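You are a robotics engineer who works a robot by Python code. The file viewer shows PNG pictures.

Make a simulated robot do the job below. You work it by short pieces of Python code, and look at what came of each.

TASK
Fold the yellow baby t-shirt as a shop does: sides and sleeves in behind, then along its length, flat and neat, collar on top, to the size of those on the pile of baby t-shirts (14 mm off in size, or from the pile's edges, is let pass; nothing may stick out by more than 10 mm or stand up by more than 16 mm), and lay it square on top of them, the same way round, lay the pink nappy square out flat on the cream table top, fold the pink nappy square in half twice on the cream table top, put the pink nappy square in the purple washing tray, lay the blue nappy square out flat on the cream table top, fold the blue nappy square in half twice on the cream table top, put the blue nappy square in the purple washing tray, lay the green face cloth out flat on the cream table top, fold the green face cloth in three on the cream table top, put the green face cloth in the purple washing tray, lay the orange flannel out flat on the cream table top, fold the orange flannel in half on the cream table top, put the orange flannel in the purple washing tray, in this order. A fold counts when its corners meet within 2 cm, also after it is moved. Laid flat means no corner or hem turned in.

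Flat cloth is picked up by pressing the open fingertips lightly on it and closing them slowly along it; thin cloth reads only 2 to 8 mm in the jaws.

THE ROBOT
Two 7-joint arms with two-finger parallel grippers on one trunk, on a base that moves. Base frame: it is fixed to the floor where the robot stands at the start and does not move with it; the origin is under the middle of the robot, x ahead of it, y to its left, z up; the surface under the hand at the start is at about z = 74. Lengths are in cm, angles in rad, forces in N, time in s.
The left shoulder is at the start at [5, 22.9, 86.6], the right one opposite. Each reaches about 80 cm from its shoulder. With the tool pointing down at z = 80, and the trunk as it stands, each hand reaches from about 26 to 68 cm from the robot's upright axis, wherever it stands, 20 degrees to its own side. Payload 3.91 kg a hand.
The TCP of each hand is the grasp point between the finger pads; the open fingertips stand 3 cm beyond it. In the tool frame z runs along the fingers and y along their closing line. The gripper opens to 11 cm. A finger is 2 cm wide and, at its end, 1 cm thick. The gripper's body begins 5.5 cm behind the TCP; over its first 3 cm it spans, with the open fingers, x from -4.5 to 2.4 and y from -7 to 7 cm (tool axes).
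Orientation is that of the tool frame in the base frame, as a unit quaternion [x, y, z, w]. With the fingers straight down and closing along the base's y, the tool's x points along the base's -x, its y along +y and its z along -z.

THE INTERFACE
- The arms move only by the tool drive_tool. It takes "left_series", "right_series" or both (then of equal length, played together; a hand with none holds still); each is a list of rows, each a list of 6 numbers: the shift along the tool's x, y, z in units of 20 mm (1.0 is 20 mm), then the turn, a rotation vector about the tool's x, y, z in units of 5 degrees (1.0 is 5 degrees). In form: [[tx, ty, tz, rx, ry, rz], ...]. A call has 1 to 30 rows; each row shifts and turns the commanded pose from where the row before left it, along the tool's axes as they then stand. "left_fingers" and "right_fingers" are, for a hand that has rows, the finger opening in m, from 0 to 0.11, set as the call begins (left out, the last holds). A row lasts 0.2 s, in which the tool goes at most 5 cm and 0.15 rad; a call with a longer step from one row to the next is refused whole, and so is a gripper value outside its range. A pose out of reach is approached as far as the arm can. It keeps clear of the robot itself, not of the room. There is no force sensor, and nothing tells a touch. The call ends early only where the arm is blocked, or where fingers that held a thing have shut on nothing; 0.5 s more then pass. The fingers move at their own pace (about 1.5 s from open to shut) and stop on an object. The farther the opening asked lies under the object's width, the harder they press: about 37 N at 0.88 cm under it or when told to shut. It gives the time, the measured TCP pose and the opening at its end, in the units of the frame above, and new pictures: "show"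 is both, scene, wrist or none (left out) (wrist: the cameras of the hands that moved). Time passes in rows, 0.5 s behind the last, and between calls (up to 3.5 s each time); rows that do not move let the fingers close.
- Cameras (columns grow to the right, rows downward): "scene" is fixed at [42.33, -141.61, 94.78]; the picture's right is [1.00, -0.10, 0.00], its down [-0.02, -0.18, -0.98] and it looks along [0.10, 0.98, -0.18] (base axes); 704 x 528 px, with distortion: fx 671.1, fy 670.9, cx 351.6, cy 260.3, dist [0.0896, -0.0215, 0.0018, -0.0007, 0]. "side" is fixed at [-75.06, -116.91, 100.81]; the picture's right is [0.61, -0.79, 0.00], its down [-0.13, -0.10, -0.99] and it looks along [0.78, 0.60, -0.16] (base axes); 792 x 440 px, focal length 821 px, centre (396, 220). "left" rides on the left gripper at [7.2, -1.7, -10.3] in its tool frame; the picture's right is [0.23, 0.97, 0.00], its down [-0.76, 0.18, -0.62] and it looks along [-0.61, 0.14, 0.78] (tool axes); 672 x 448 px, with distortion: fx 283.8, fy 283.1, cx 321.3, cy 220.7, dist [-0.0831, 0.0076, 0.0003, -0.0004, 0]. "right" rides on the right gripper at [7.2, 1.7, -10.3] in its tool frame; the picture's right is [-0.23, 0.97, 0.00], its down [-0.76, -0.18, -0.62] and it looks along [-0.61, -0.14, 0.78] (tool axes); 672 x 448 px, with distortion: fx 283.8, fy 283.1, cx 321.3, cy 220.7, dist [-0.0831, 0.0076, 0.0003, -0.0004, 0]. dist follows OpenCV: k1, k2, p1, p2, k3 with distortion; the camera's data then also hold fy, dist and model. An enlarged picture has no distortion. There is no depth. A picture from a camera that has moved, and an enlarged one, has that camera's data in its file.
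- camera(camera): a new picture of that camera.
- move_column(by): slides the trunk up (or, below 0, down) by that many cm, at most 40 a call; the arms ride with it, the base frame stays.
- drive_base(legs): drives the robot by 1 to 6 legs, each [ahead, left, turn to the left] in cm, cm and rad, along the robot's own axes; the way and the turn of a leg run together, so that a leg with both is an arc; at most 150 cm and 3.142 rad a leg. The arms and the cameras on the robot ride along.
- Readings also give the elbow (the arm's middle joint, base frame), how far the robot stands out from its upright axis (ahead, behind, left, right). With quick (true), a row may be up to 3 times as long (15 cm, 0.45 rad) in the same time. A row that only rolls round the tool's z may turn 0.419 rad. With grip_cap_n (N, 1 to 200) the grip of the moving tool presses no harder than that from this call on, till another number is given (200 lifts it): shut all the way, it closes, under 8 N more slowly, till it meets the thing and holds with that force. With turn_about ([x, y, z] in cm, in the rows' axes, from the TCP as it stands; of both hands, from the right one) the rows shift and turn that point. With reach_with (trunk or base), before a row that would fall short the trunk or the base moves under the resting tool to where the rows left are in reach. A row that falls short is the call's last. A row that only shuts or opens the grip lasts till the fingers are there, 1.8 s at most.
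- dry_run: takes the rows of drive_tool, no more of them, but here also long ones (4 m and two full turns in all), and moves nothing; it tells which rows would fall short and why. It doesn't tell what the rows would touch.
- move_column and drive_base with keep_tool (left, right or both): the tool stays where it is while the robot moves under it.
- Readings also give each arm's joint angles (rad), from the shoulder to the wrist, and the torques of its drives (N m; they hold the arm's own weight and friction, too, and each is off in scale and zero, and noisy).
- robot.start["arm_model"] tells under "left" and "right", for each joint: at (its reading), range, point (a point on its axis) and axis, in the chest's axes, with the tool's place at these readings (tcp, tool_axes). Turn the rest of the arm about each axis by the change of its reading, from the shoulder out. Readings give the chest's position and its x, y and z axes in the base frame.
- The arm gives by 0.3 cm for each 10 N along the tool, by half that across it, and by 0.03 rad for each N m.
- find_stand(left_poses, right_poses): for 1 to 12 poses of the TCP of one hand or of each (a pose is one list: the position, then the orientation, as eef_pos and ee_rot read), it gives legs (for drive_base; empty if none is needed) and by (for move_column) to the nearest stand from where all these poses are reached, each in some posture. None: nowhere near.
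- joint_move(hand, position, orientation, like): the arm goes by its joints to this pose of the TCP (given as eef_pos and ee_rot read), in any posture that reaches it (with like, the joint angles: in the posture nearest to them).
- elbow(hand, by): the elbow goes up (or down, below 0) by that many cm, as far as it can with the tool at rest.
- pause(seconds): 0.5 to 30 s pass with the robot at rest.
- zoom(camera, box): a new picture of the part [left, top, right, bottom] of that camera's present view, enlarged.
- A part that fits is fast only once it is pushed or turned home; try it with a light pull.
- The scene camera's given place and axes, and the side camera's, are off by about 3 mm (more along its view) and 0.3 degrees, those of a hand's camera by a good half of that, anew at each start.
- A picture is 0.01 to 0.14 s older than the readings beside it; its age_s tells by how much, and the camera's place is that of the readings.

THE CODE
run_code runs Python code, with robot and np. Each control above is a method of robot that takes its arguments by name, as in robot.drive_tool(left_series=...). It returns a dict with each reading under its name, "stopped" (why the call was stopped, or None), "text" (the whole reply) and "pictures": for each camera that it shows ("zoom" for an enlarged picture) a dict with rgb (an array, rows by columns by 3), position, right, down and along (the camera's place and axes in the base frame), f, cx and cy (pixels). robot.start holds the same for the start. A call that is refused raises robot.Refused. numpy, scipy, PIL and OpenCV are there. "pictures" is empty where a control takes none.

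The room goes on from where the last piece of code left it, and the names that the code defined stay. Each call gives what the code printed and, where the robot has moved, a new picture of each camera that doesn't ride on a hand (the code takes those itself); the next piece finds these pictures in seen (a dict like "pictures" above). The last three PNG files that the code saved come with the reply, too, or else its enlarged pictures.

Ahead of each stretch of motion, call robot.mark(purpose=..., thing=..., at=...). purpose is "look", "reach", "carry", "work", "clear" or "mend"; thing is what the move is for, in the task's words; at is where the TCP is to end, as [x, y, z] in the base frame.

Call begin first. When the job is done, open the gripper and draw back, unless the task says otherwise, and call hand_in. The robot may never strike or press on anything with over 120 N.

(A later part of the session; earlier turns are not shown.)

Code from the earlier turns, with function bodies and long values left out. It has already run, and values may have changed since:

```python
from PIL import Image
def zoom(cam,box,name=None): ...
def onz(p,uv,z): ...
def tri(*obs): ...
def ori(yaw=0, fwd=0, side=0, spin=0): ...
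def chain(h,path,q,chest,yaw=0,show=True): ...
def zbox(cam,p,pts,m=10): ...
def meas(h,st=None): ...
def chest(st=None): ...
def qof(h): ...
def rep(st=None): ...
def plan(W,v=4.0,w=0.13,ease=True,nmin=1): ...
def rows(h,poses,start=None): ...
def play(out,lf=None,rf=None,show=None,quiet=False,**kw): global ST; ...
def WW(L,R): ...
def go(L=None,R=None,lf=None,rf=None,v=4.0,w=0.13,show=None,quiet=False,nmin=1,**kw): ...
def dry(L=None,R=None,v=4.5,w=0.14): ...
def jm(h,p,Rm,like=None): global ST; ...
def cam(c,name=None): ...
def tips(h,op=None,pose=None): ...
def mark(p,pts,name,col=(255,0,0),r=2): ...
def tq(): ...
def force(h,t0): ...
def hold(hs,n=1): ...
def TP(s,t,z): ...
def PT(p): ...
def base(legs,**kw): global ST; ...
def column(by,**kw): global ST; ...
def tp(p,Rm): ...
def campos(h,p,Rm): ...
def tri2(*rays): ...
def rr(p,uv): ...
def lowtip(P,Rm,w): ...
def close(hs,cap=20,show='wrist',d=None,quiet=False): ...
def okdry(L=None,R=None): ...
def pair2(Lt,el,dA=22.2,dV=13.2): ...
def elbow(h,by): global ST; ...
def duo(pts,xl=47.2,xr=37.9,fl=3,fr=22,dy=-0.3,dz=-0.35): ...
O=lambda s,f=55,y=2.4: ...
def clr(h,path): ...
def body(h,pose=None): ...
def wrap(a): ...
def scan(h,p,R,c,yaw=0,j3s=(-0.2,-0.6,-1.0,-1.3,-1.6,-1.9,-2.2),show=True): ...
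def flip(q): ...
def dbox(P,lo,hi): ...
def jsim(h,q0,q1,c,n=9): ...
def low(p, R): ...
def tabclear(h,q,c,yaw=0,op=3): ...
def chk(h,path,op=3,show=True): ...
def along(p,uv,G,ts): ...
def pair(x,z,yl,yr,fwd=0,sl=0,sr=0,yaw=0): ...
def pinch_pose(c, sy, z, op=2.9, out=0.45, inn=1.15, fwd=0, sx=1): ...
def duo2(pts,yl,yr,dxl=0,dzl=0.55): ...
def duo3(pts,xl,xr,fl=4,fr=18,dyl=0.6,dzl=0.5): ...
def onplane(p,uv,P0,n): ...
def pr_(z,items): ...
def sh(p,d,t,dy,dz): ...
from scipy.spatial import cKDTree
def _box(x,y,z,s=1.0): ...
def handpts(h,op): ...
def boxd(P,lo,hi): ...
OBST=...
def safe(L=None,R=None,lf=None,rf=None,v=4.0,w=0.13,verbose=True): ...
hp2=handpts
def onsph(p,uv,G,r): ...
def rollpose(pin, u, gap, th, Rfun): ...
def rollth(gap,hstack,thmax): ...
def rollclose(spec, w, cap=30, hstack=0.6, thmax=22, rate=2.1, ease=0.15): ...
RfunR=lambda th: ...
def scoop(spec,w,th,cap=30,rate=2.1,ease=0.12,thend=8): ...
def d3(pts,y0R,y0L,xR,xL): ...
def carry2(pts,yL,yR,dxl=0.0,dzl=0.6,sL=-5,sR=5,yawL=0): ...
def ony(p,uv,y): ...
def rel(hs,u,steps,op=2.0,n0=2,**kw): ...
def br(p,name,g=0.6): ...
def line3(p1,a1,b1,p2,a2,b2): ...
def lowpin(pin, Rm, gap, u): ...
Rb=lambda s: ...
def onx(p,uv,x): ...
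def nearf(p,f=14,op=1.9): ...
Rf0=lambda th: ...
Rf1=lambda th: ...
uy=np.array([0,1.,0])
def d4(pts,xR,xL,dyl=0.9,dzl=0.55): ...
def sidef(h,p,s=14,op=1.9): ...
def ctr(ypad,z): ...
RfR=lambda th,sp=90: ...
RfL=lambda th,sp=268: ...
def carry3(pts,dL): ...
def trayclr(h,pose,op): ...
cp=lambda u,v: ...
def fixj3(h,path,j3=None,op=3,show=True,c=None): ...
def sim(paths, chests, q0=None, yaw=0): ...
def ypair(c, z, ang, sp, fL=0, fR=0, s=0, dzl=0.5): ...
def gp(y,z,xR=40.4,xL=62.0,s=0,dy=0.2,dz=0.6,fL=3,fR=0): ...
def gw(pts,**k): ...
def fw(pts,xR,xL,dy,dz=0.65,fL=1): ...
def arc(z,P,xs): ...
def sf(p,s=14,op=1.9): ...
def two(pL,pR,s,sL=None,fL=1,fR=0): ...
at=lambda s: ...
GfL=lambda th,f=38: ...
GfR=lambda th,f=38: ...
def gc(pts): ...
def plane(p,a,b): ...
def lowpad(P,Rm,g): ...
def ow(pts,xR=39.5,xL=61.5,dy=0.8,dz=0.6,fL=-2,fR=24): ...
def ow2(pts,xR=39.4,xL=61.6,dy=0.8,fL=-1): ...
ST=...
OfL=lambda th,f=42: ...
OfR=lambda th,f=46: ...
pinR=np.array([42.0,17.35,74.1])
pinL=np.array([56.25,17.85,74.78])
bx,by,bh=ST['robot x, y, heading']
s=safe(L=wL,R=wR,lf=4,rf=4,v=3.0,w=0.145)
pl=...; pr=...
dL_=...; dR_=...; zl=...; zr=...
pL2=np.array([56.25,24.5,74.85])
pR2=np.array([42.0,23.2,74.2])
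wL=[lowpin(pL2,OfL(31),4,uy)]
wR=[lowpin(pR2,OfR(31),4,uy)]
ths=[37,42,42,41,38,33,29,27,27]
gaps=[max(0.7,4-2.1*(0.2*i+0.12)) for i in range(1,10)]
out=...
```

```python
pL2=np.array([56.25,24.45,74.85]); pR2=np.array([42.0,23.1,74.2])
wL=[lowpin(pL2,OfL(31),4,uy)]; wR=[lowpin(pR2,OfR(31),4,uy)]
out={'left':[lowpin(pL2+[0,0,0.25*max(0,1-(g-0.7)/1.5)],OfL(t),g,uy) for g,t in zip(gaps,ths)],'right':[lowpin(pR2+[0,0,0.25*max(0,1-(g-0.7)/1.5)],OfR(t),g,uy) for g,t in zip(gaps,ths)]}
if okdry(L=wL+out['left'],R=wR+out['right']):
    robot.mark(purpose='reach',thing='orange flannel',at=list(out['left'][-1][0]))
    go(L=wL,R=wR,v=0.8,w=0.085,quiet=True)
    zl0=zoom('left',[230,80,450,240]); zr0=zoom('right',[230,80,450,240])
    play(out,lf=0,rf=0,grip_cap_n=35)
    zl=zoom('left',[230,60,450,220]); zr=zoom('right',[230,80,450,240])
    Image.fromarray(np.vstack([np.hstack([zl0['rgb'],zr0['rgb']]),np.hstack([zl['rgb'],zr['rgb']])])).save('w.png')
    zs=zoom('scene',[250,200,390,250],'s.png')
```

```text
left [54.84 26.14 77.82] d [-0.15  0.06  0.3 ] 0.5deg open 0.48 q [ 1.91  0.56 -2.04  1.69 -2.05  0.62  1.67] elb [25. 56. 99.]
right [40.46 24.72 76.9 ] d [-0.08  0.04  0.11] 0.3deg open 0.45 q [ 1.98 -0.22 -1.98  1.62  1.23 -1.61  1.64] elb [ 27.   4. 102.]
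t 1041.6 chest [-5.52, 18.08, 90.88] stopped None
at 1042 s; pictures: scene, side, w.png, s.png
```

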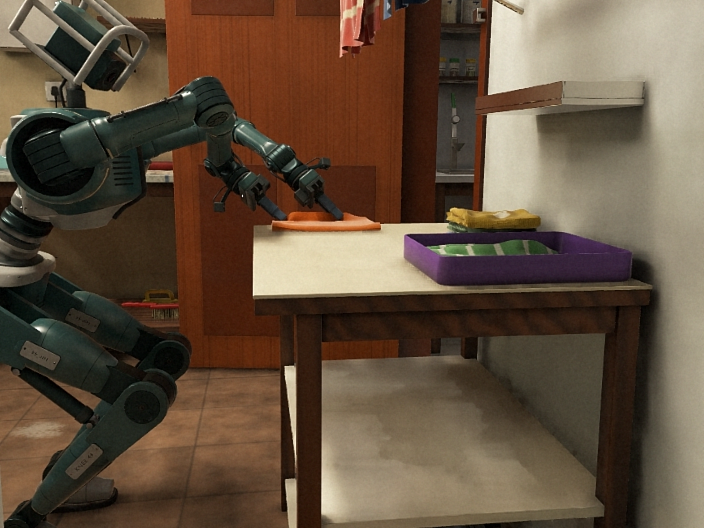

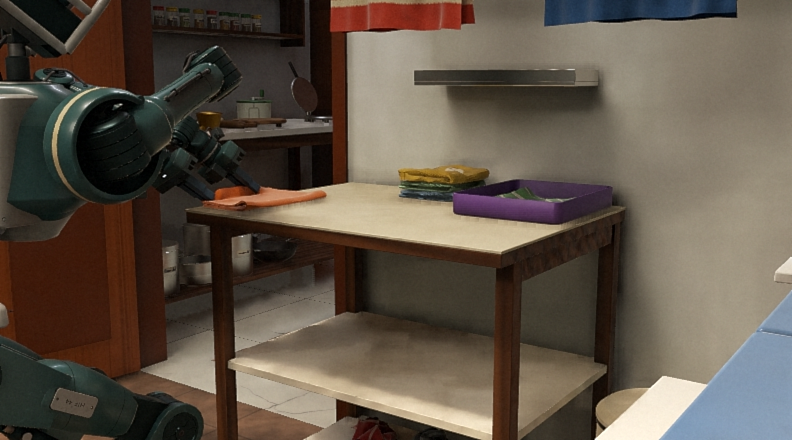

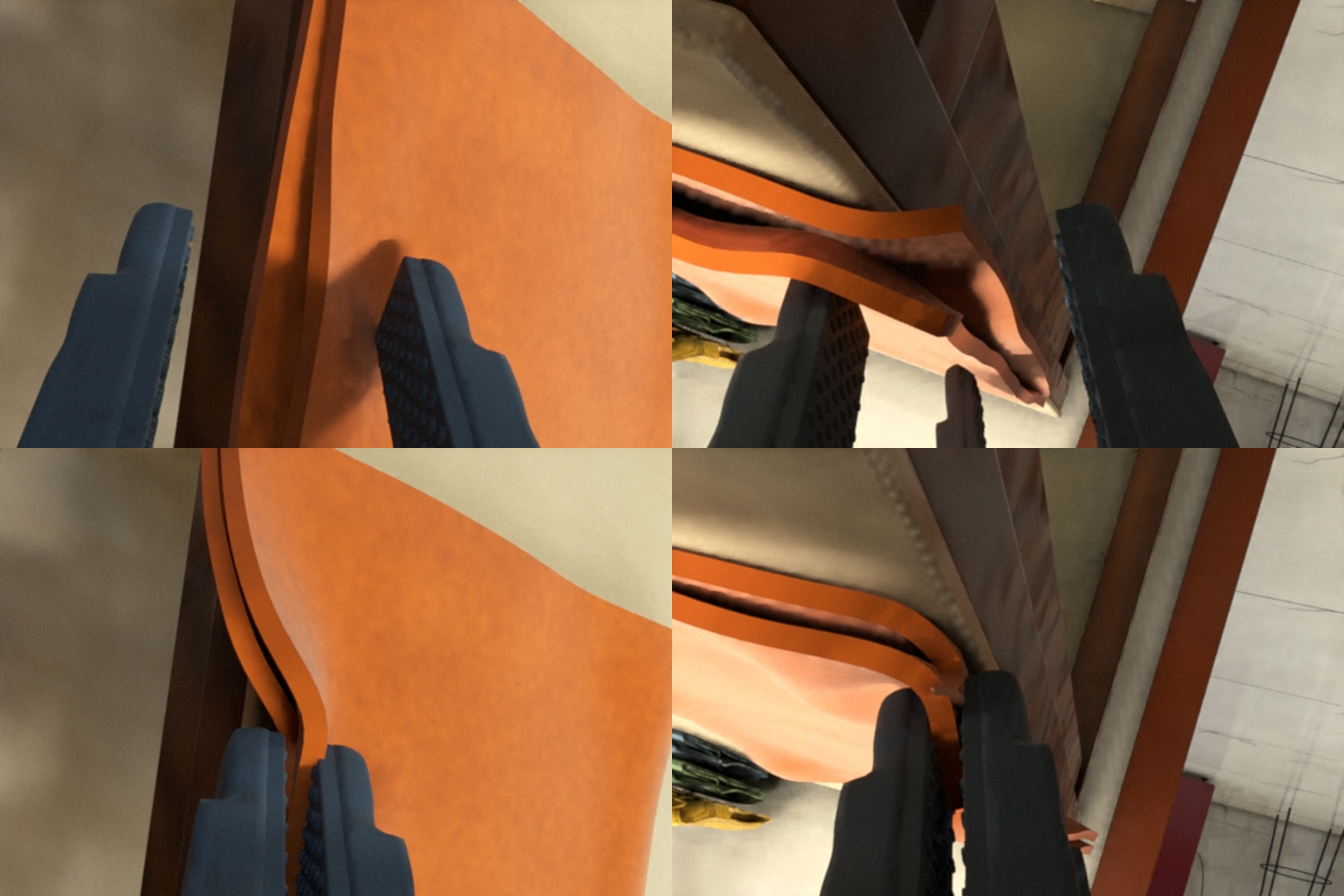

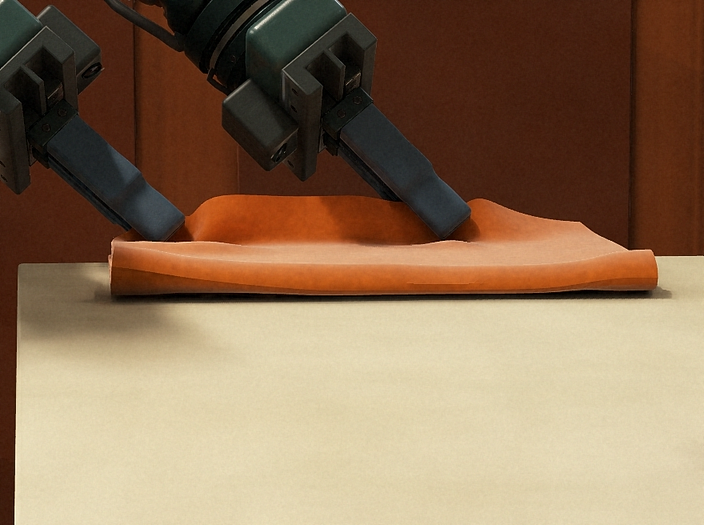

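```python
tR=meas('right')[0]+3*meas('right')[1][:,2]; tL=meas('left')[0]+3*meas('left')[1][:,2]; print(tR,tL,tL-tR)
dLR=np.array([14.2,1.35,0.65])
def oc(pts):
    return [tp(np.array((x,y,z))+dLR,GfL(s,f)) for x,y,z,s,f in pts],[tp((x,y,z),GfR(s,f+4)) for x,y,z,s,f in pts]
robot.mark(purpose='carry',thing='orange flannel',at=[80.5,-29,81.5])
lift=[(42.65,23.3,77,31,42),(42.7,19.5,83,44,42),(43,13.5,89.5,54,42),(43.5,10,93,57,42)]
wL,wR=oc(lift); clr('right',wR)
if okdry(L=wL,R=wR) and min(safe(L=wL,R=wR))>1.5:
    go(L=wL,R=wR,v=[1.2,2.2,2.4,2.2],w=0.1)
    ST=robot.pause(seconds=1.0)
    zs=zoom('scene',[240,115,400,235],'s0.png')
    print(ST['left_opening'],ST['right_opening'])
zd=zoom('side',[190,90,370,215],'d.png'); pl=cam('left'); pr=cam('right'); Image.fromarray(np.vstack([pl['rgb'],pr['rgb']])).save('w.png')
```

```text
[42.62767305 23.7725053  75.05515656] [56.85210234 25.11031865 75.84738739] [14.22442928  1.33781335  0.79223083]
[ 1.99 -0.21 -1.95  1.61  1.23 -1.69  1.55] elb [ 27.   4. 102.] wrist [26.8 31.2 90.1] cam [28.1 26.8 79.6]
[ 2.2  -0.21 -2.01  1.64  1.4  -1.72  1.36] elb [ 24.   3. 108.] wrist [26.9 30.1 94. ] cam [28.1 23.5 84.7]
[ 2.42 -0.11 -2.09  1.76  1.48 -1.69  1.18] elb [ 21.   0. 113.] wrist [27.2 25.9 98.5] cam [28.4 17.8 90.5]
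[ 2.5  -0.02 -2.11  1.81  1.48 -1.68  1.07] elb [ 19.  -2. 115.] wrist [ 27.7  22.8 101.3] cam [28.9 14.3 93.8]
hand-hand [2.9 3.  3.  3.  3.1 3.1 3.1] {}
left [55.64 13.21 94.89] d [-0.05 -0.01  0.03] 0.3deg open 0.48 q [ 1.97  0.37 -1.76  1.48 -1.82  0.51  1.85] elb [ 27.  51. 102.]
right [41.31 11.78 94.04] d [-0.03  0.03 -0.1 ] 0.4deg open 0.45 q [ 2.4   0.04 -2.02  1.81  1.4  -1.79  1.06] elb [ 21.  -4. 113.]
t 1044.5 chest [-5.46, 18.1, 90.76] stopped None
0.48 0.45
at 1047 s; pictures: scene, side, s0.png, d.png, w.png
```

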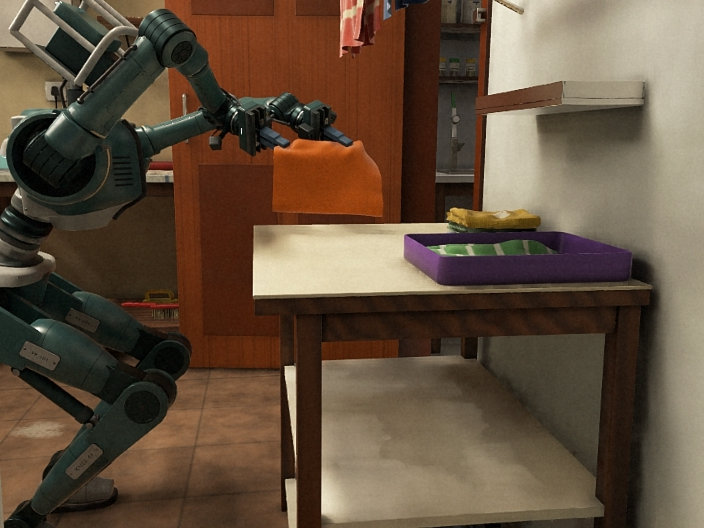

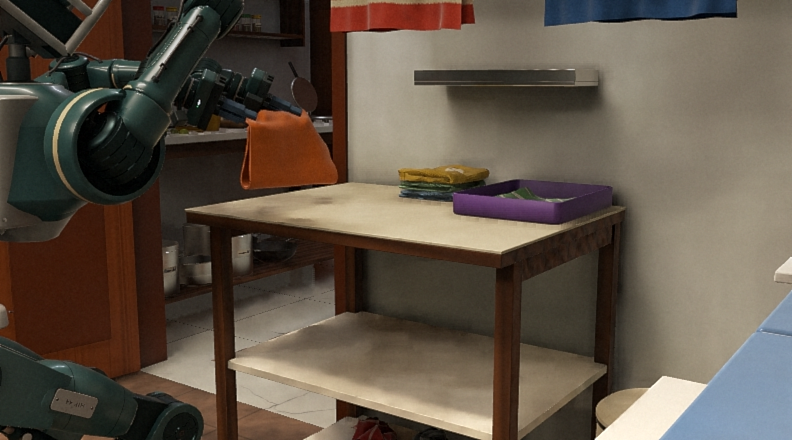

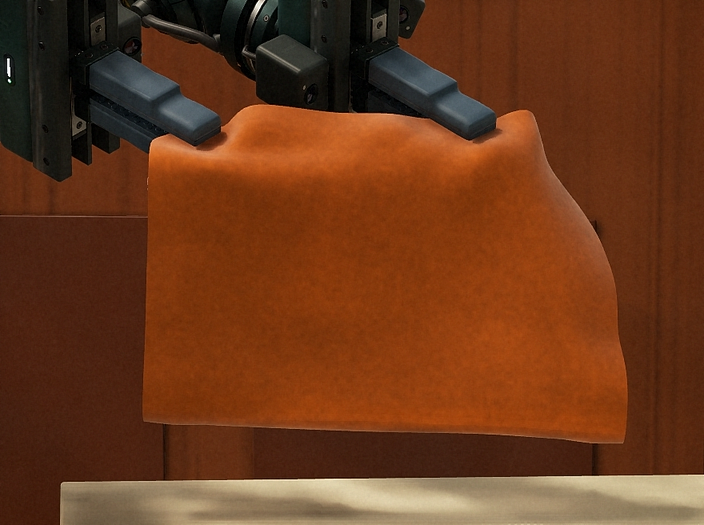

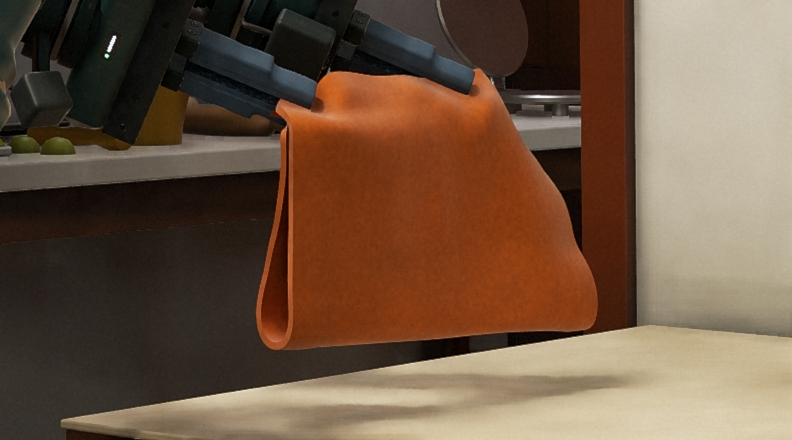

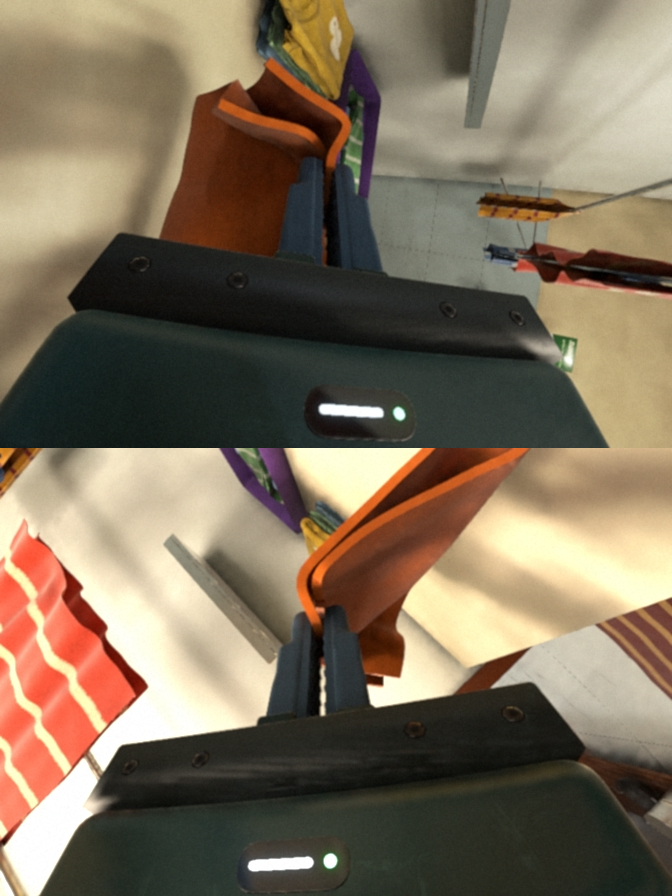

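```python
print('near bottom',tri((zs,(144,420)),(zd,(277,348))),'far bottom',tri((zs,(624,442)),(zd,(588,329))),'tipR',tri((zs,(219,125)),(zd,(316,92))),tips('right').mean(0).round(2))
for f_,s_,xR,z_ in [(47,57,68.3,93),(48,57,68.3,93),(47,57,68.0,93),(46,52,68.3,90),(44,42,68.3,85)]:
    wl,wr=[w[0] for w in oc([(xR,-43,z_,s_,f_)])]
    PL=hp2('left',0.6)@wl[1].T+wl[0]; PR=hp2('right',0.6)@wr[1].T+wr[0]
    print(f_,s_,xR,z_,{k:(round(float(dbox(PL,*b)),1),round(float(dbox(PR,*b)),1)) for k,b in OBST.items() if k!='pile'},'hh %.1f'%cKDTree(PL).query(PR)[0].min())
```

```text
near bottom (array([39.5 ,  9.41, 79.29]), [0.24, 0.24]) far bottom (array([63.89,  6.83, 78.22]), [0.28, 0.28]) tipR (array([43.55,  9.87, 94.07]), [0.18, 0.18]) [43.43  9.98 92.87]
47 57 68.3 93 {'washing1': (5.2, 5.8), 'washing2': (15.5, 12.1), 'shelf': (2.5, 14.6)} hh 2.3
48 57 68.3 93 {'washing1': (5.1, 5.9), 'washing2': (15.4, 12.1), 'shelf': (2.7, 14.6)} hh 2.2
47 57 68.0 93 {'washing1': (5.0, 5.8), 'washing2': (15.4, 12.1), 'shelf': (2.8, 14.9)} hh 2.3
46 52 68.3 90 {'washing1': (6.8, 7.4), 'washing2': (16.8, 13.9), 'shelf': (2.2, 15.9)} hh 2.4
44 42 68.3 85 {'washing1': (9.5, 9.4), 'washing2': (18.8, 16.1), 'shelf': (3.5, 18.0)} hh 2.7
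at 1047 s; pictures: none, as the robot has not moved
```

```python
def oc2(pts):
    # x,y,z,side,fwd,extra y of the far hand
    wL=[tp((x+np.sqrt(14.26**2-(0.5+e)**2+0.25),y+1.35+e,z+0.65),ori(yaw=np.degrees(e/14.2),fwd=f,side=-s,spin=180)) for x,y,z,s,f,e in pts]
    wR=[tp((x,y,z),ori(yaw=np.degrees(e/14.2),fwd=f+4,side=-s,spin=0)) for x,y,z,s,f,e in pts]
    return wL,wR
wL,wR=oc2([(43.5,9.5,94.5,57,45,0.6)])
if okdry(L=wL,R=wR) and min(safe(L=wL,R=wR))>1.5:
    go(L=wL,R=wR,v=0.8,w=0.05,quiet=True)
    bx,by,bh=ST['robot x, y, heading']
    base([[9.2-bx,-33.5-by,-bh]])
    wL,wR=oc2([(63.5,-43,94.4,57,47,1.0),(69.1,-43.5,93.8,58,48,1.3)]); clr('left',wL); clr('right',wR); s=safe(L=wL,R=wR); print(s)
    if okdry(L=wL,R=wR) and s[0]>1.5 and s[1]>1.4:
        go(L=wL,R=wR,v=[1.5,1.3],w=0.1)
        ST=robot.pause(seconds=0.8)
zs=zoom('scene',[390,70,650,295],'s.png'); zd=zoom('side',[440,60,640,235],'d.png'); pl=cam('left'); pr=cam('right'); br({'rgb':np.vstack([pl['rgb'],pr['rgb']])},'w.png',0.65)
```

```text
hand-hand [2.7] {}
[8.3, -34.73, -0.022] [64.0, 30.0, 38.0, 31.0]
left [ 69.05 -40.98  96.3 ] d [0. 0. 0.] 0.0deg open 0.48 q [ 2.02  0.35 -1.78  1.5  -1.96  0.58  2.05] elb [ 41.  -4. 103.]
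right [ 54.71 -42.77  95.47] d [0. 0. 0.] 0.0deg open 0.45 q [ 2.44  0.1  -2.01  1.89  1.34 -1.75  1.02] elb [ 33. -59. 114.]
t 1053.8 chest [8.24, -34.71, 90.71] stopped None
[ 1.91  0.29 -1.7   1.26 -1.93  0.59  1.87] elb [ 43.  -5. 100.] wrist [ 60.8 -29.2 103.2] cam [ 72.  -28.1 101.4]
[ 1.81  0.15 -1.62  0.93 -1.82  0.55  1.62] elb [ 44. -10.  98.] wrist [ 65.8 -29.9 102.3] cam [ 77.  -28.4 100.6]
[ 2.36  0.08 -2.06  1.72  1.19 -1.62  0.9 ] elb [ 35. -59. 112.] wrist [ 45.6 -32.6 101.9] cam [ 48.4 -40.8  94.5]
[ 2.2   0.12 -2.01  1.56  1.01 -1.57  0.76] elb [ 38. -60. 108.] wrist [ 50.8 -33.6 101. ] cam [ 54.  -41.8  93.7]
hand-hand [2.7 2.6 2.3 2.3 2.3] {'washing1': np.float64(1.6), 'shelf': np.float64(3.0)}
(np.float64(2.2708279707519083), np.float64(1.6450738843248587))
left [ 80.89 -39.34  95.55] d [0.01 0.02 0.04] 0.1deg open 0.48 q [ 1.87  0.14 -1.76  0.93 -1.72  0.48  1.64] elb [ 43. -10. 100.]
right [ 66.58 -42.12  94.8 ] d [-0.02  0.04  0.02] 0.4deg open 0.45 q [ 2.28  0.07 -2.12  1.56  1.11 -1.49  0.8 ] elb [ 37. -59. 110.]
t 1056.7 chest [8.24, -34.72, 90.74] stopped None
at 1058 s; pictures: scene, side, s.png, d.png, w.png
```

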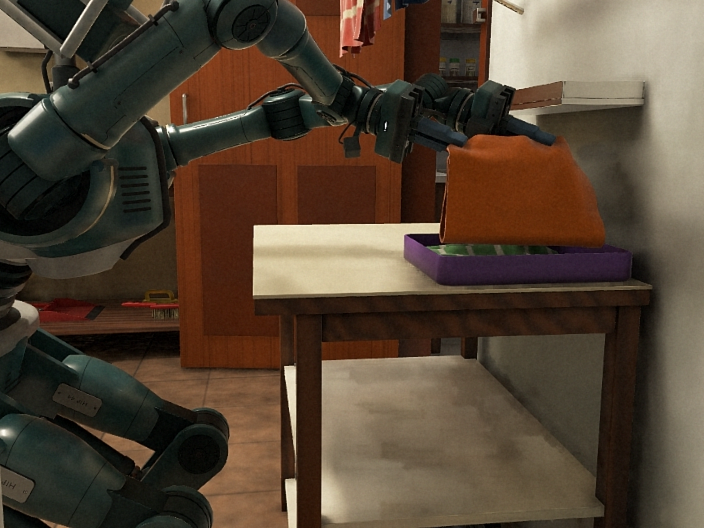

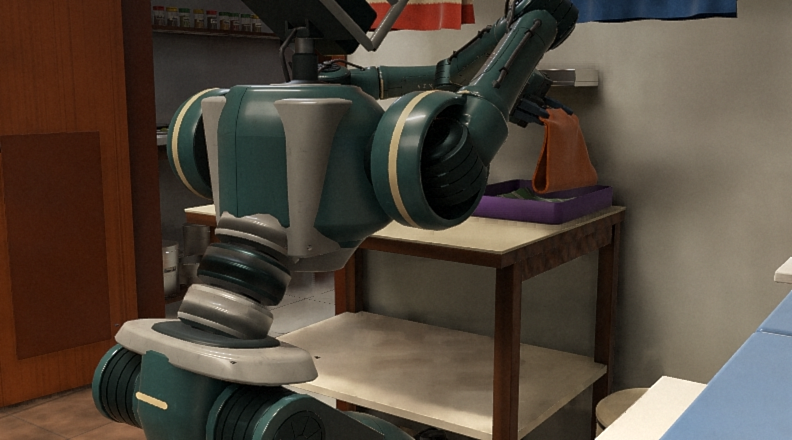

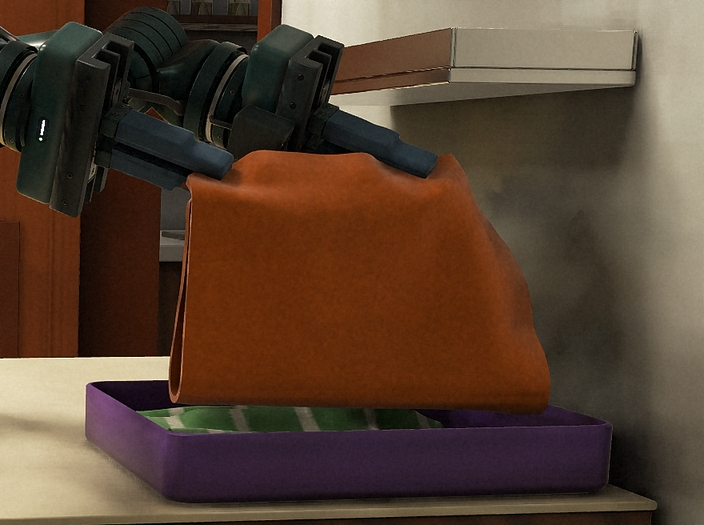

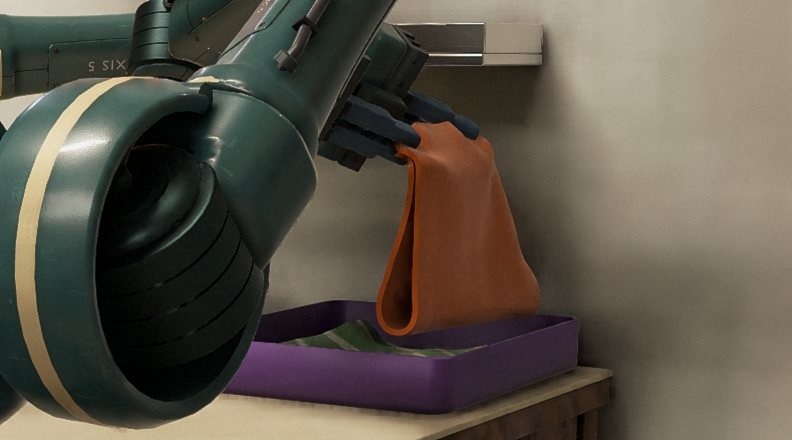

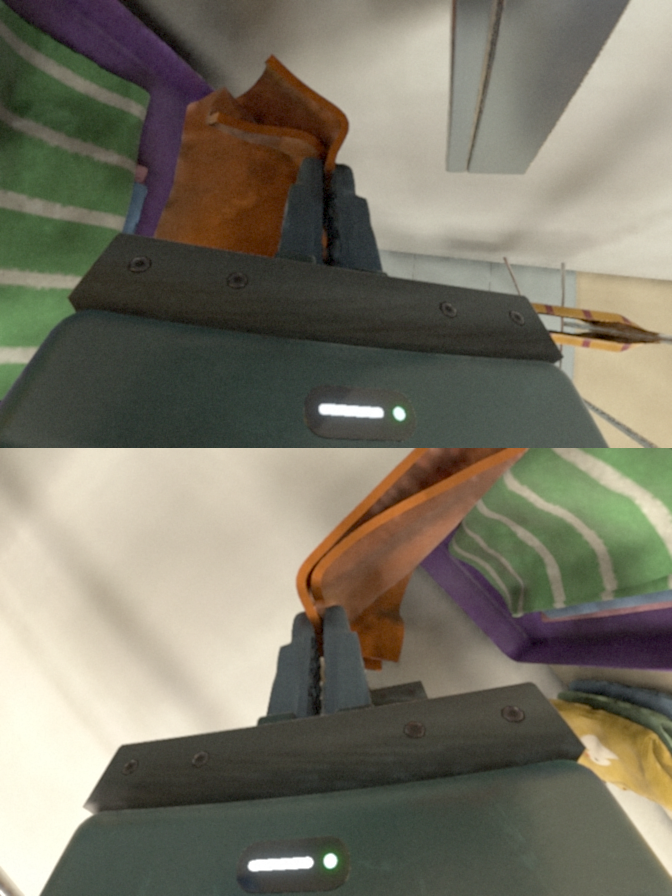

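```python
print('near bottom',tri((zs,(174,403)),(zd,(397,336))),'far bottom',tri((zs,(545,412)),(zd,(530,316))))
print('tray near-right rim corner',tri((zs,(166,434)),(zd,(436,360))),'far-right',tri((zs,(610,425)),(zd,(578,320))),'near-left',onx(zd,(260,343),63.3))
print('tipR',tri((zs,(232,167)),(zd,(418,140))),tips('right').mean(0).round(2))
```

```text
near bottom (array([ 65.46, -44.33,  79.87]), [0.26, 0.26]) far bottom (array([ 90.28, -44.07,  78.91]), [0.31, 0.31])
tray near-right rim corner (array([ 64.05, -48.33,  78.56]), [0.24, 0.24]) far-right (array([ 93.12, -47.21,  78.52]), [0.31, 0.31]) near-left [ 63.3  -33.52  78.94]
tipR (array([ 68.92, -43.8 ,  94.62]), [0.2, 0.2]) [ 69.07 -43.47  93.8 ]
at 1058 s; pictures: none, as the robot has not moved
```

```python
lay=[(69.4,-44.2,90.9,56,47.5,1.3),(69.3,-41.7,89.2,51,47,1.0),(69.0,-37.6,85.7,42,45.5,0.6),(68.9,-34.5,82.9,34,44,0.3)]
wL,wR=oc2(lay); s=safe(L=wL,R=wR); print(s)
for h,W in (('left',wL),('right',wR)): print(h,[trayclr(h,w_,0.6) for w_ in W[-1:]])
if okdry(L=wL,R=wR) and s[0]>1.5 and s[1]>1.3:
    go(L=wL,R=wR,v=[1.1,1.2,1.3,1.1],w=0.08)
zs=zoom('scene',[390,130,650,295],'s.png'); zd=zoom('side',[460,120,640,235],'d.png'); pl=cam('left'); pr=cam('right'); br({'rgb':np.vstack([pl['rgb'],pr['rgb']])},'w.png',0.6)
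```

```text
hand-hand [2.3 2.4 2.5 2.6 2.7] {'shelf': np.float64(2.3)}
(np.float64(2.304364177007737), np.float64(2.3429700519699597))
left [[10.4, 13.6, 4.6, 9.0, 82.2]]
right [[4.1, 11.8, 4.2, 22.3, 81.6]]
left [ 81.05 -31.67  85.32] d [ 0.01  0.02 -0.02] 0.3deg open 0.48 q [ 1.78  0.26 -1.79  0.98 -1.58  0.65  1.11] elb [44. -6. 97.]
right [ 66.62 -33.34  84.58] d [-0.03  0.08  0.02] 0.3deg open 0.45 q [ 2.03 -0.11 -2.02  1.33  1.18 -1.46  1.15] elb [ 41. -53. 104.]
t 1060.9 chest [8.24, -34.72, 90.72] stopped None
at 1061 s; pictures: scene, side, s.png, d.png, w.png
```

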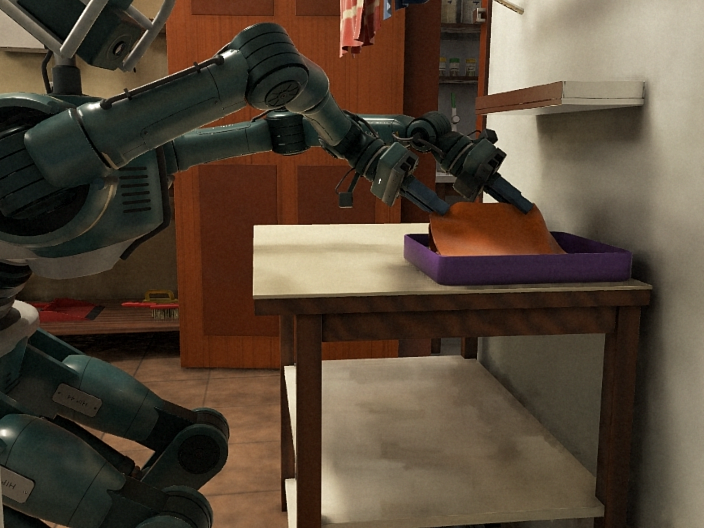

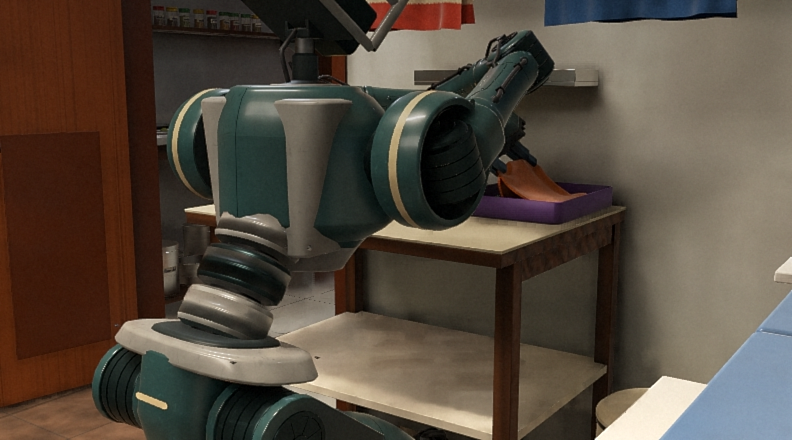

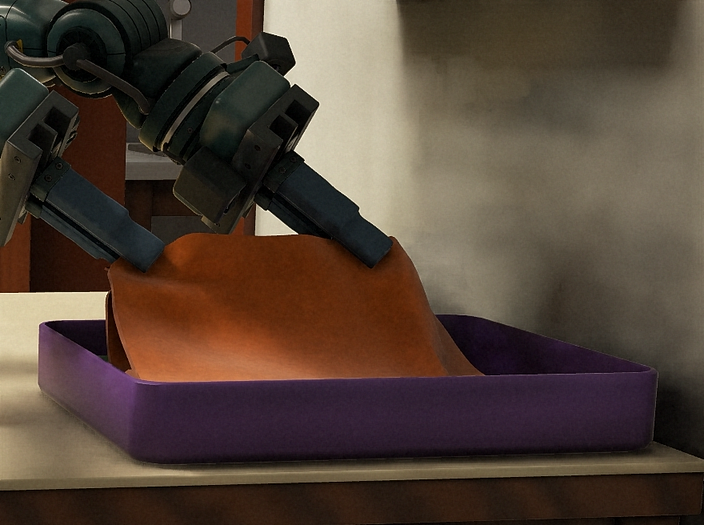

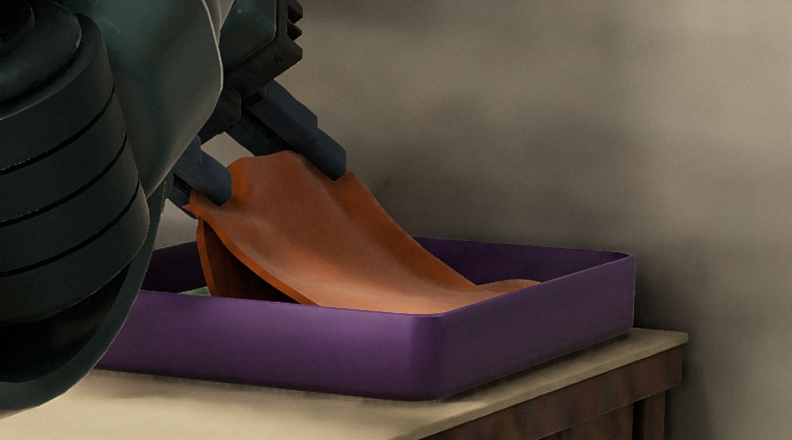

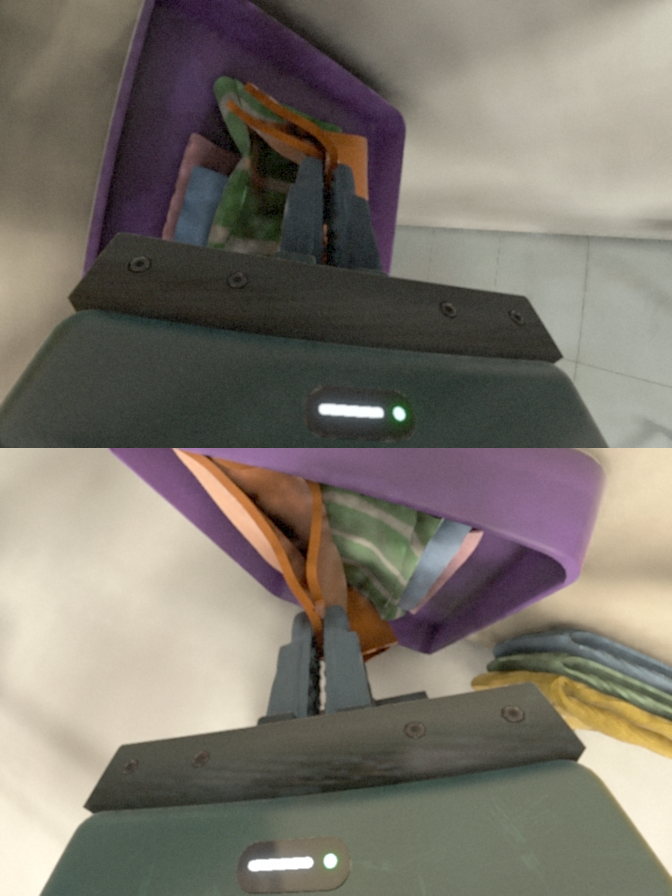

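```python
lay=[(68.8,-32.2,80.9,30,43,0.1),(68.8,-30.7,79.2,28,42,0)]
wL,wR=oc2(lay); s=safe(L=wL,R=wR); print(s)
tc=[trayclr(h,W[-1],0.6) for h,W in (('left',wL),('right',wR))]; print(tc)
if okdry(L=wL,R=wR) and s[0]>1.5 and s[1]>1.3 and min(min(t[:4]) for t in tc)>1:
    go(L=wL,R=wR,v=[1.0,0.8],w=0.08)
zs=zoom('scene',[390,150,650,295],'s.png'); zd=zoom('side',[460,130,640,235],'d.png'); pl=cam('left'); pr=cam('right'); br({'rgb':np.vstack([pl['rgb'],pr['rgb']])},'w.png',0.6)
```

```text
hand-hand [2.8 3. ] {'shelf': np.float64(4.5), 'pile': np.float64(3.1)}
(np.float64(2.811651582895636), np.float64(3.066024122531972))
[[8.7, 16.1, 2.4, 7.8, 78.6], [1.8, 14.3, 2.5, 22.0, 78.0]]
left [ 81.04 -28.32  81.82] d [-0.01 -0.02  0.  ] 0.3deg open 0.48 q [ 1.74  0.32 -1.8   0.99 -1.57  0.68  0.98] elb [44. -5. 95.]
right [ 66.65 -29.67  81.04] d [ 0.01  0.05 -0.  ] 0.4deg open 0.45 q [ 1.93 -0.21 -2.    1.19  1.18 -1.44  1.21] elb [ 41. -50. 100.]
t 1062.8 chest [8.24, -34.72, 90.72] stopped None
at 1063 s; pictures: scene, side, s.png, d.png, w.png
```

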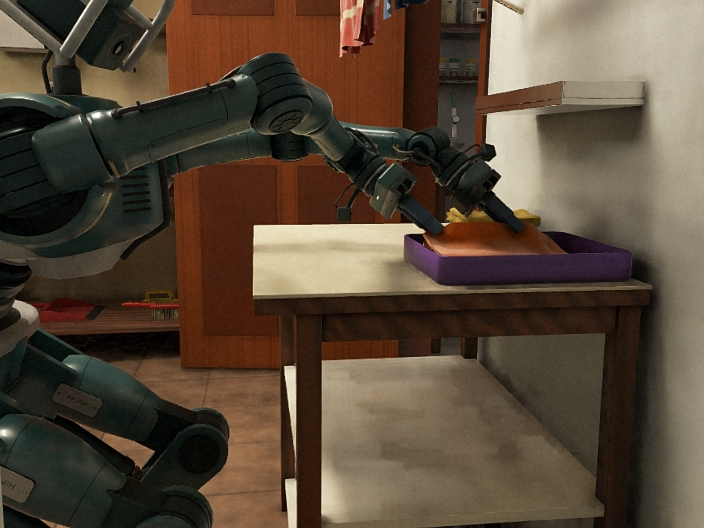

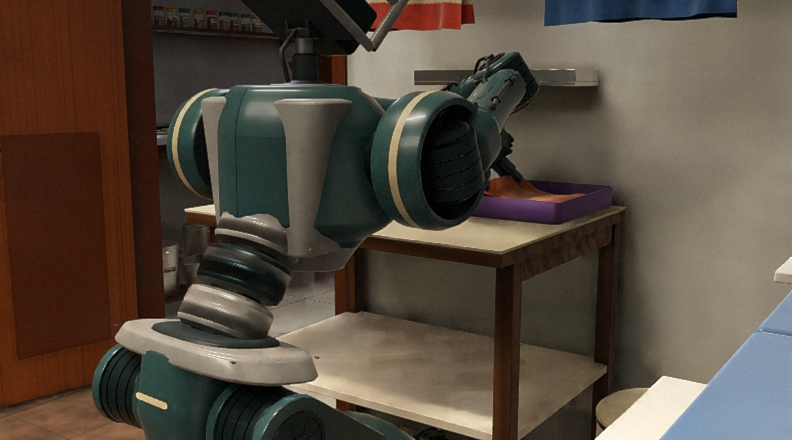

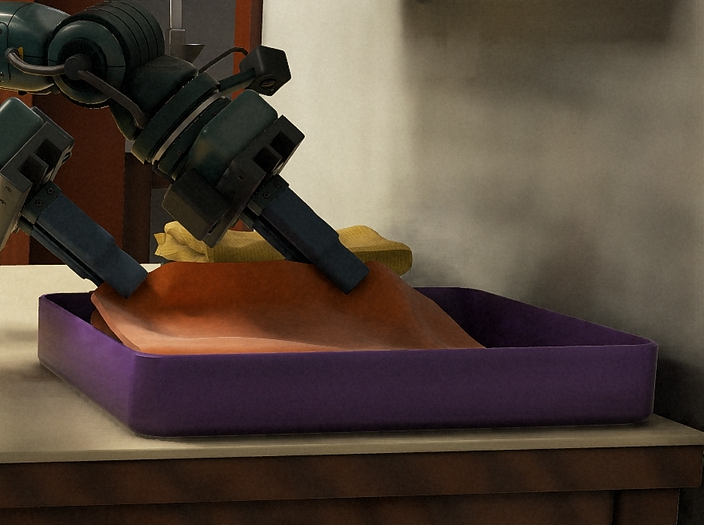

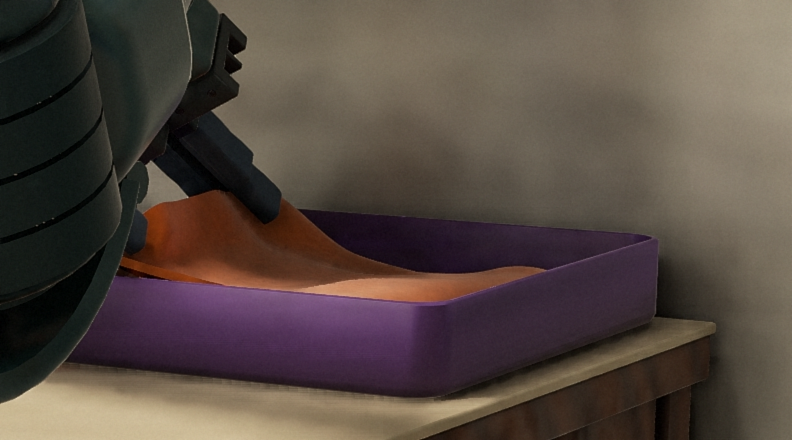

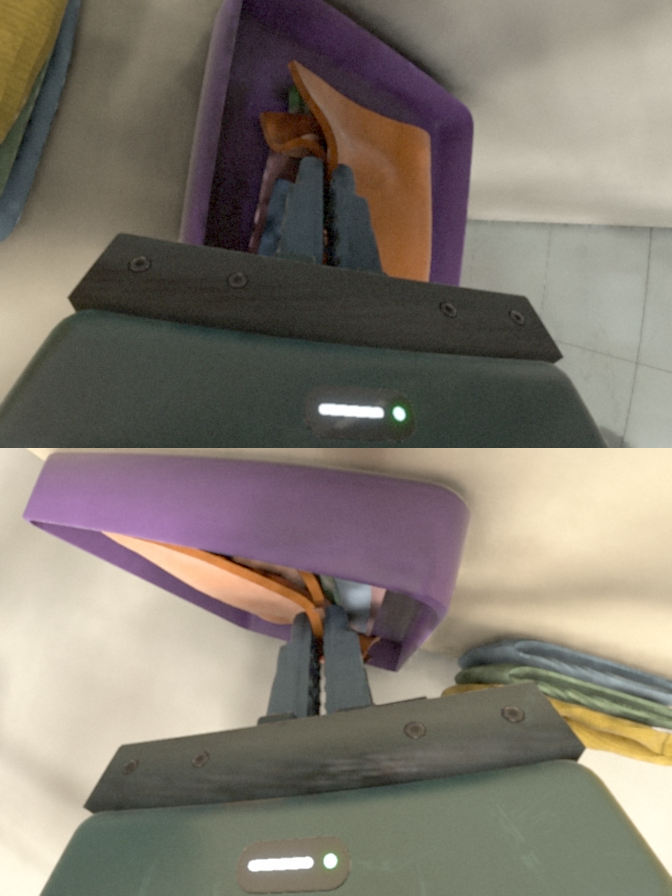

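```python
zl=zoom('left',[230,45,380,185]); br(zl,'a.png',0.55)
zr=zoom('right',[320,160,410,230]); br(zr,'b.png',0.6)
zr2=zoom('right',[230,90,380,190]); br(zr2,'c.png',0.7)
print(zl['position'],zr['position'])
```

```text
[ 79.5  -20.97  92.06] [ 54.19 -27.45  81.92]
at 1063 s; pictures: a.png, b.png, c.png
```

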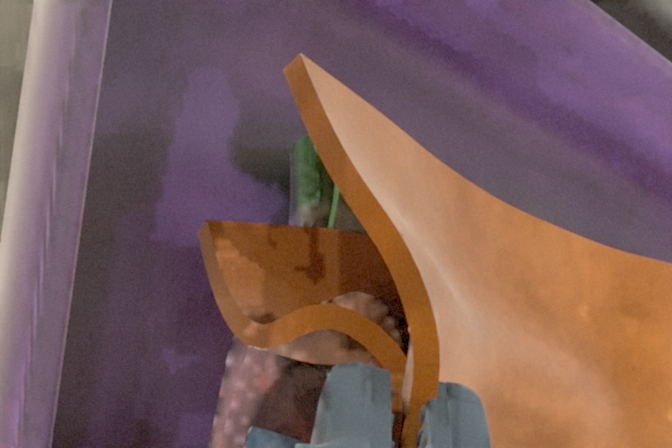

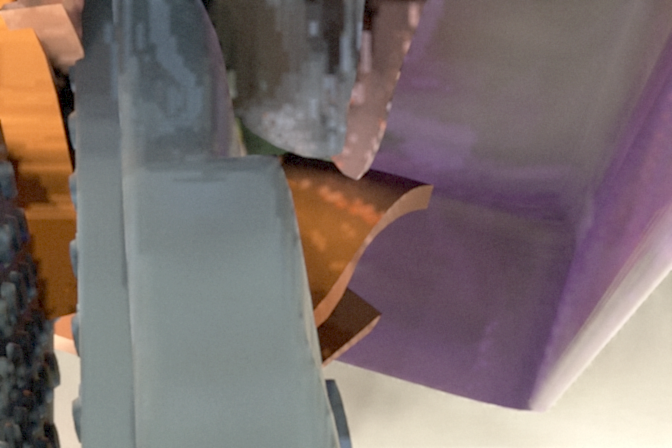

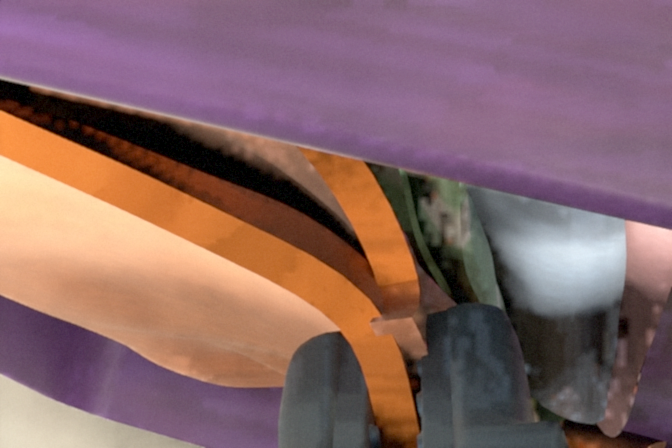

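```python
def shifted(p,d):
    q=dict(p); q['position']=list(np.array(p['position'])+d); return q
zrs=shifted(zr,[0,0.6,0.6])
Cb=tri((zl,(203,227)),(zrs,(430,196))); Ct=tri((zl,(293,62)),(zrs,(378,318))); print(Cb,Ct,np.linalg.norm(Cb[0]-Ct[0]))
print('dip',tri((zl,(250,340)),(zrs,(385,222))),'arch',tri((zl,(330,314)),(zrs,(325,310))),tips('left').mean(0))
print('green far corner',onz(zl,(305,140),76.3).round(2),'pink corner',tri((zl,(235,340)),(zrs,(358,176))))
print('left wall foot',onz(zl,(70,300),74.9).round(2),'far wall foot',onz(zl,(480,100),74.9).round(2),'crease far end',onz(pl,(428,130),77.5).round(2),onz(pl,(430,270),78.3).round(2))
```

```text
(array([ 86.46, -26.89,  76.3 ]), [0.14, 0.14]) (array([ 89.1 , -27.15,  78.36]), [0.12, 0.12]) 3.3586902209045735
dip (array([ 84.27, -27.6 ,  77.42]), [0.03, 0.03]) arch (array([ 84.66, -28.16,  79.11]), [0.08, 0.08]) [ 83.05812892 -29.36430247  79.86127898]
green far corner [ 89.09 -28.52  76.3 ] pink corner (array([ 84.47, -27.99,  76.64]), [0.29, 0.29])
left wall foot [ 84.59 -24.95  74.9 ] far wall foot [ 93.36 -33.89  74.9 ] crease far end [ 90.89 -41.39  77.5 ] [ 78.74 -43.32  78.3 ]
at 1063 s; pictures: none, as the robot has not moved
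```

```python
robot.mark(purpose='mend',thing='orange flannel',at=[81,-28.5,81.8])
wL=[tp((83.1,-30.2,83.3),GfL(24,52))]; wR=[tp((69.1,-31.0,80.0),GfR(28,50))]
s=safe(L=wL,R=wR); print(s,trayclr('left',wL[0],0.6),trayclr('right',wR[0],0.6),np.linalg.norm(np.array((83.1,-30.2-0.85,83.3-0.65))-(69.1,-31,80)))
if okdry(L=wL,R=wR) and s[0]>1.2 and s[1]>1.3:
    go(L=wL,R=wR,v=0.8,w=0.06)
pl=cam('left'); zl=zoom('left',[200,45,380,195]); br(zl,'a.png',0.55)
pr=cam('right'); zr=zoom('right',[300,140,430,240]); br(zr,'b.png',0.6)
```

```text
hand-hand [2.4 1.6] {'shelf': np.float64(4.6), 'pile': np.float64(4.5)}
(np.float64(1.5630338603019875), np.float64(4.460565745132984)) [9.5, 15.7, 4.9, 9.1, 82.1] [2.4, 14.0, 2.5, 21.8, 78.7] 14.248684149773268
left [ 80.66 -29.49  85.05] d [-0.08 -0.04  0.06] 0.0deg open 0.48 q [ 1.87  0.3  -1.95  1.12 -1.86  0.63  1.36] elb [43. -5. 99.]
right [ 66.82 -30.03  81.7 ] d [ 0.02  0.06 -0.  ] 0.3deg open 0.45 q [ 1.96 -0.19 -2.03  1.25  1.16 -1.41  1.26] elb [ 41. -51. 101.]
t 1065.1 chest [8.23, -34.7, 90.64] stopped None
at 1065 s; pictures: scene, side, a.png, b.png
```

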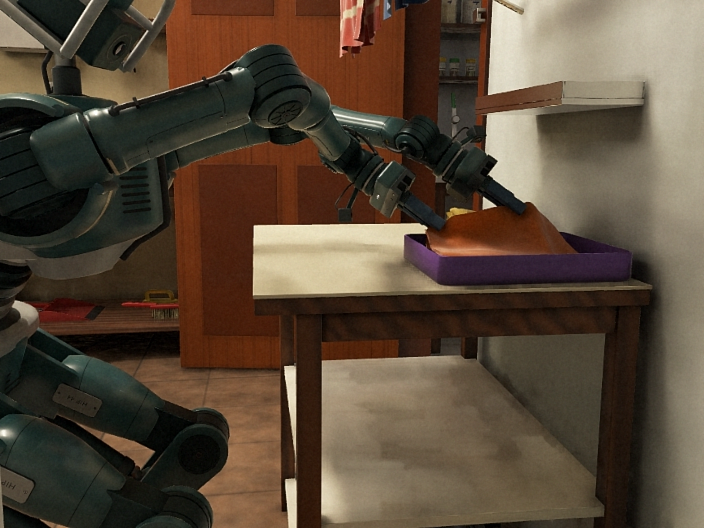

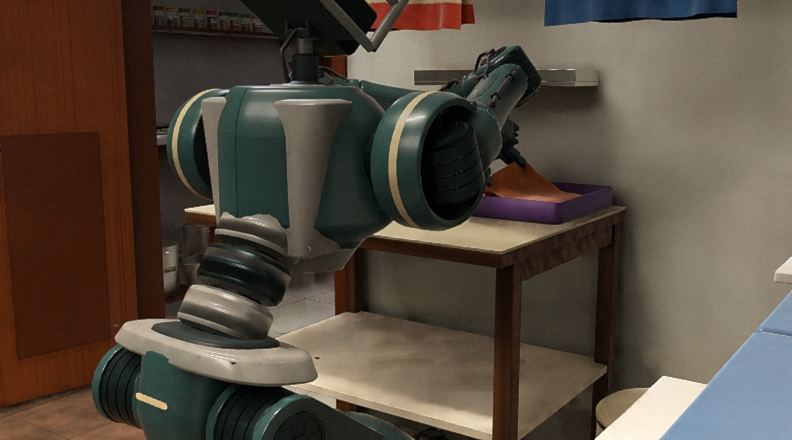

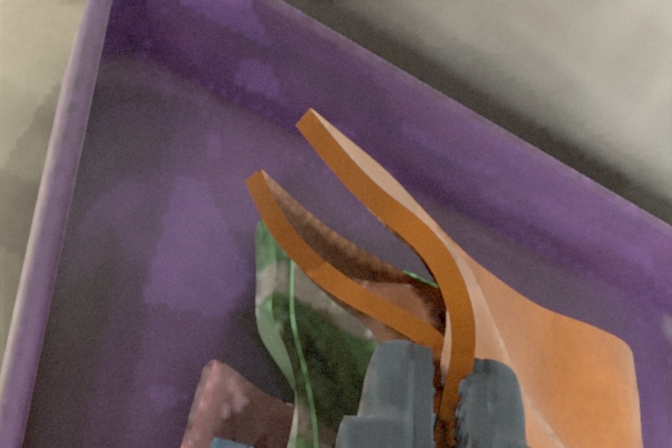

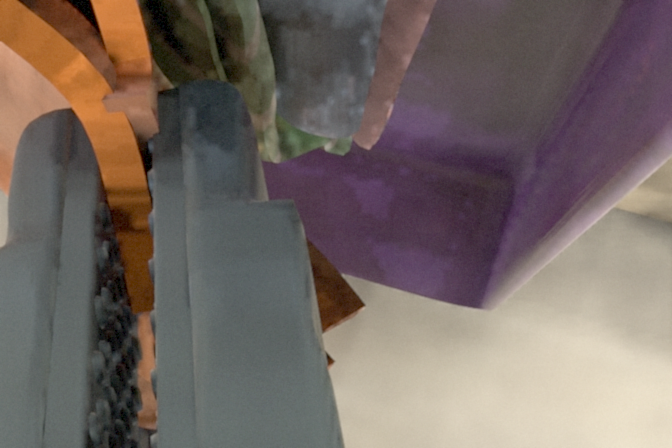

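```python
for s_ in (30,34,38,42): print(s_,trayclr('left',tp((82.6,-29.9,80.9),GfL(s_,50)),3.2),trayclr('right',tp((68.6,-31.0,79.5),GfR(s_,50)),3.2))
wL=[tp((82.65,-29.9,80.9),GfL(38,50))]; wR=[tp((68.6,-31.0,79.6),GfR(32,50))]
s=safe(L=wL,R=wR); print(s)
tc=[trayclr('left',wL[0],0.6),trayclr('right',wR[0],0.6)]; print(tc)
if okdry(L=wL,R=wR) and s[0]>1.2 and s[1]>1.3 and min(min(t[:4]) for t in tc)>0.8:
    go(L=wL,R=wR,v=0.7,w=0.06)
pl=cam('left'); zl=zoom('left',[200,45,380,195]); br(zl,'a.png',0.55)
pr=cam('right'); zr=zoom('right',[300,140,430,240]); br(zr,'b.png',0.6)
```

```text
30 [7.3, 14.7, 2.1, 8.4, 78.9] [1.1, 13.4, 2.3, 22.3, 77.5]
34 [7.1, 14.8, 2.0, 8.4, 78.8] [0.8, 13.5, 2.2, 22.3, 77.4]
38 [6.8, 14.9, 1.8, 8.3, 78.7] [0.6, 13.6, 2.1, 22.3, 77.3]
42 [6.5, 15.0, 1.4, 8.3, 78.6] [0.4, 13.7, 1.8, 22.3, 77.2]
hand-hand [1.3 1.2] {'pile': np.float64(2.8)}
(np.float64(1.211348242774742), np.float64(2.7612585080885714))
[[6.8, 15.8, 1.8, 8.4, 79.4], [1.7, 14.4, 2.6, 22.3, 78.3]]
left [ 80.36 -28.77  82.45] d [ 0.01 -0.06  0.03] 0.2deg open 0.48 q [ 1.77  0.4  -1.89  1.18 -1.87  0.46  1.46] elb [43. -2. 96.]
right [ 66.27 -29.93  81.25] d [-0.03  0.05  0.01] 0.3deg open 0.45 q [ 1.96 -0.22 -2.05  1.25  1.15 -1.44  1.23] elb [ 41. -50. 101.]
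t 1066.8 chest [8.23, -34.7, 90.64] stopped None
at 1067 s; pictures: scene, side, a.png, b.png
```

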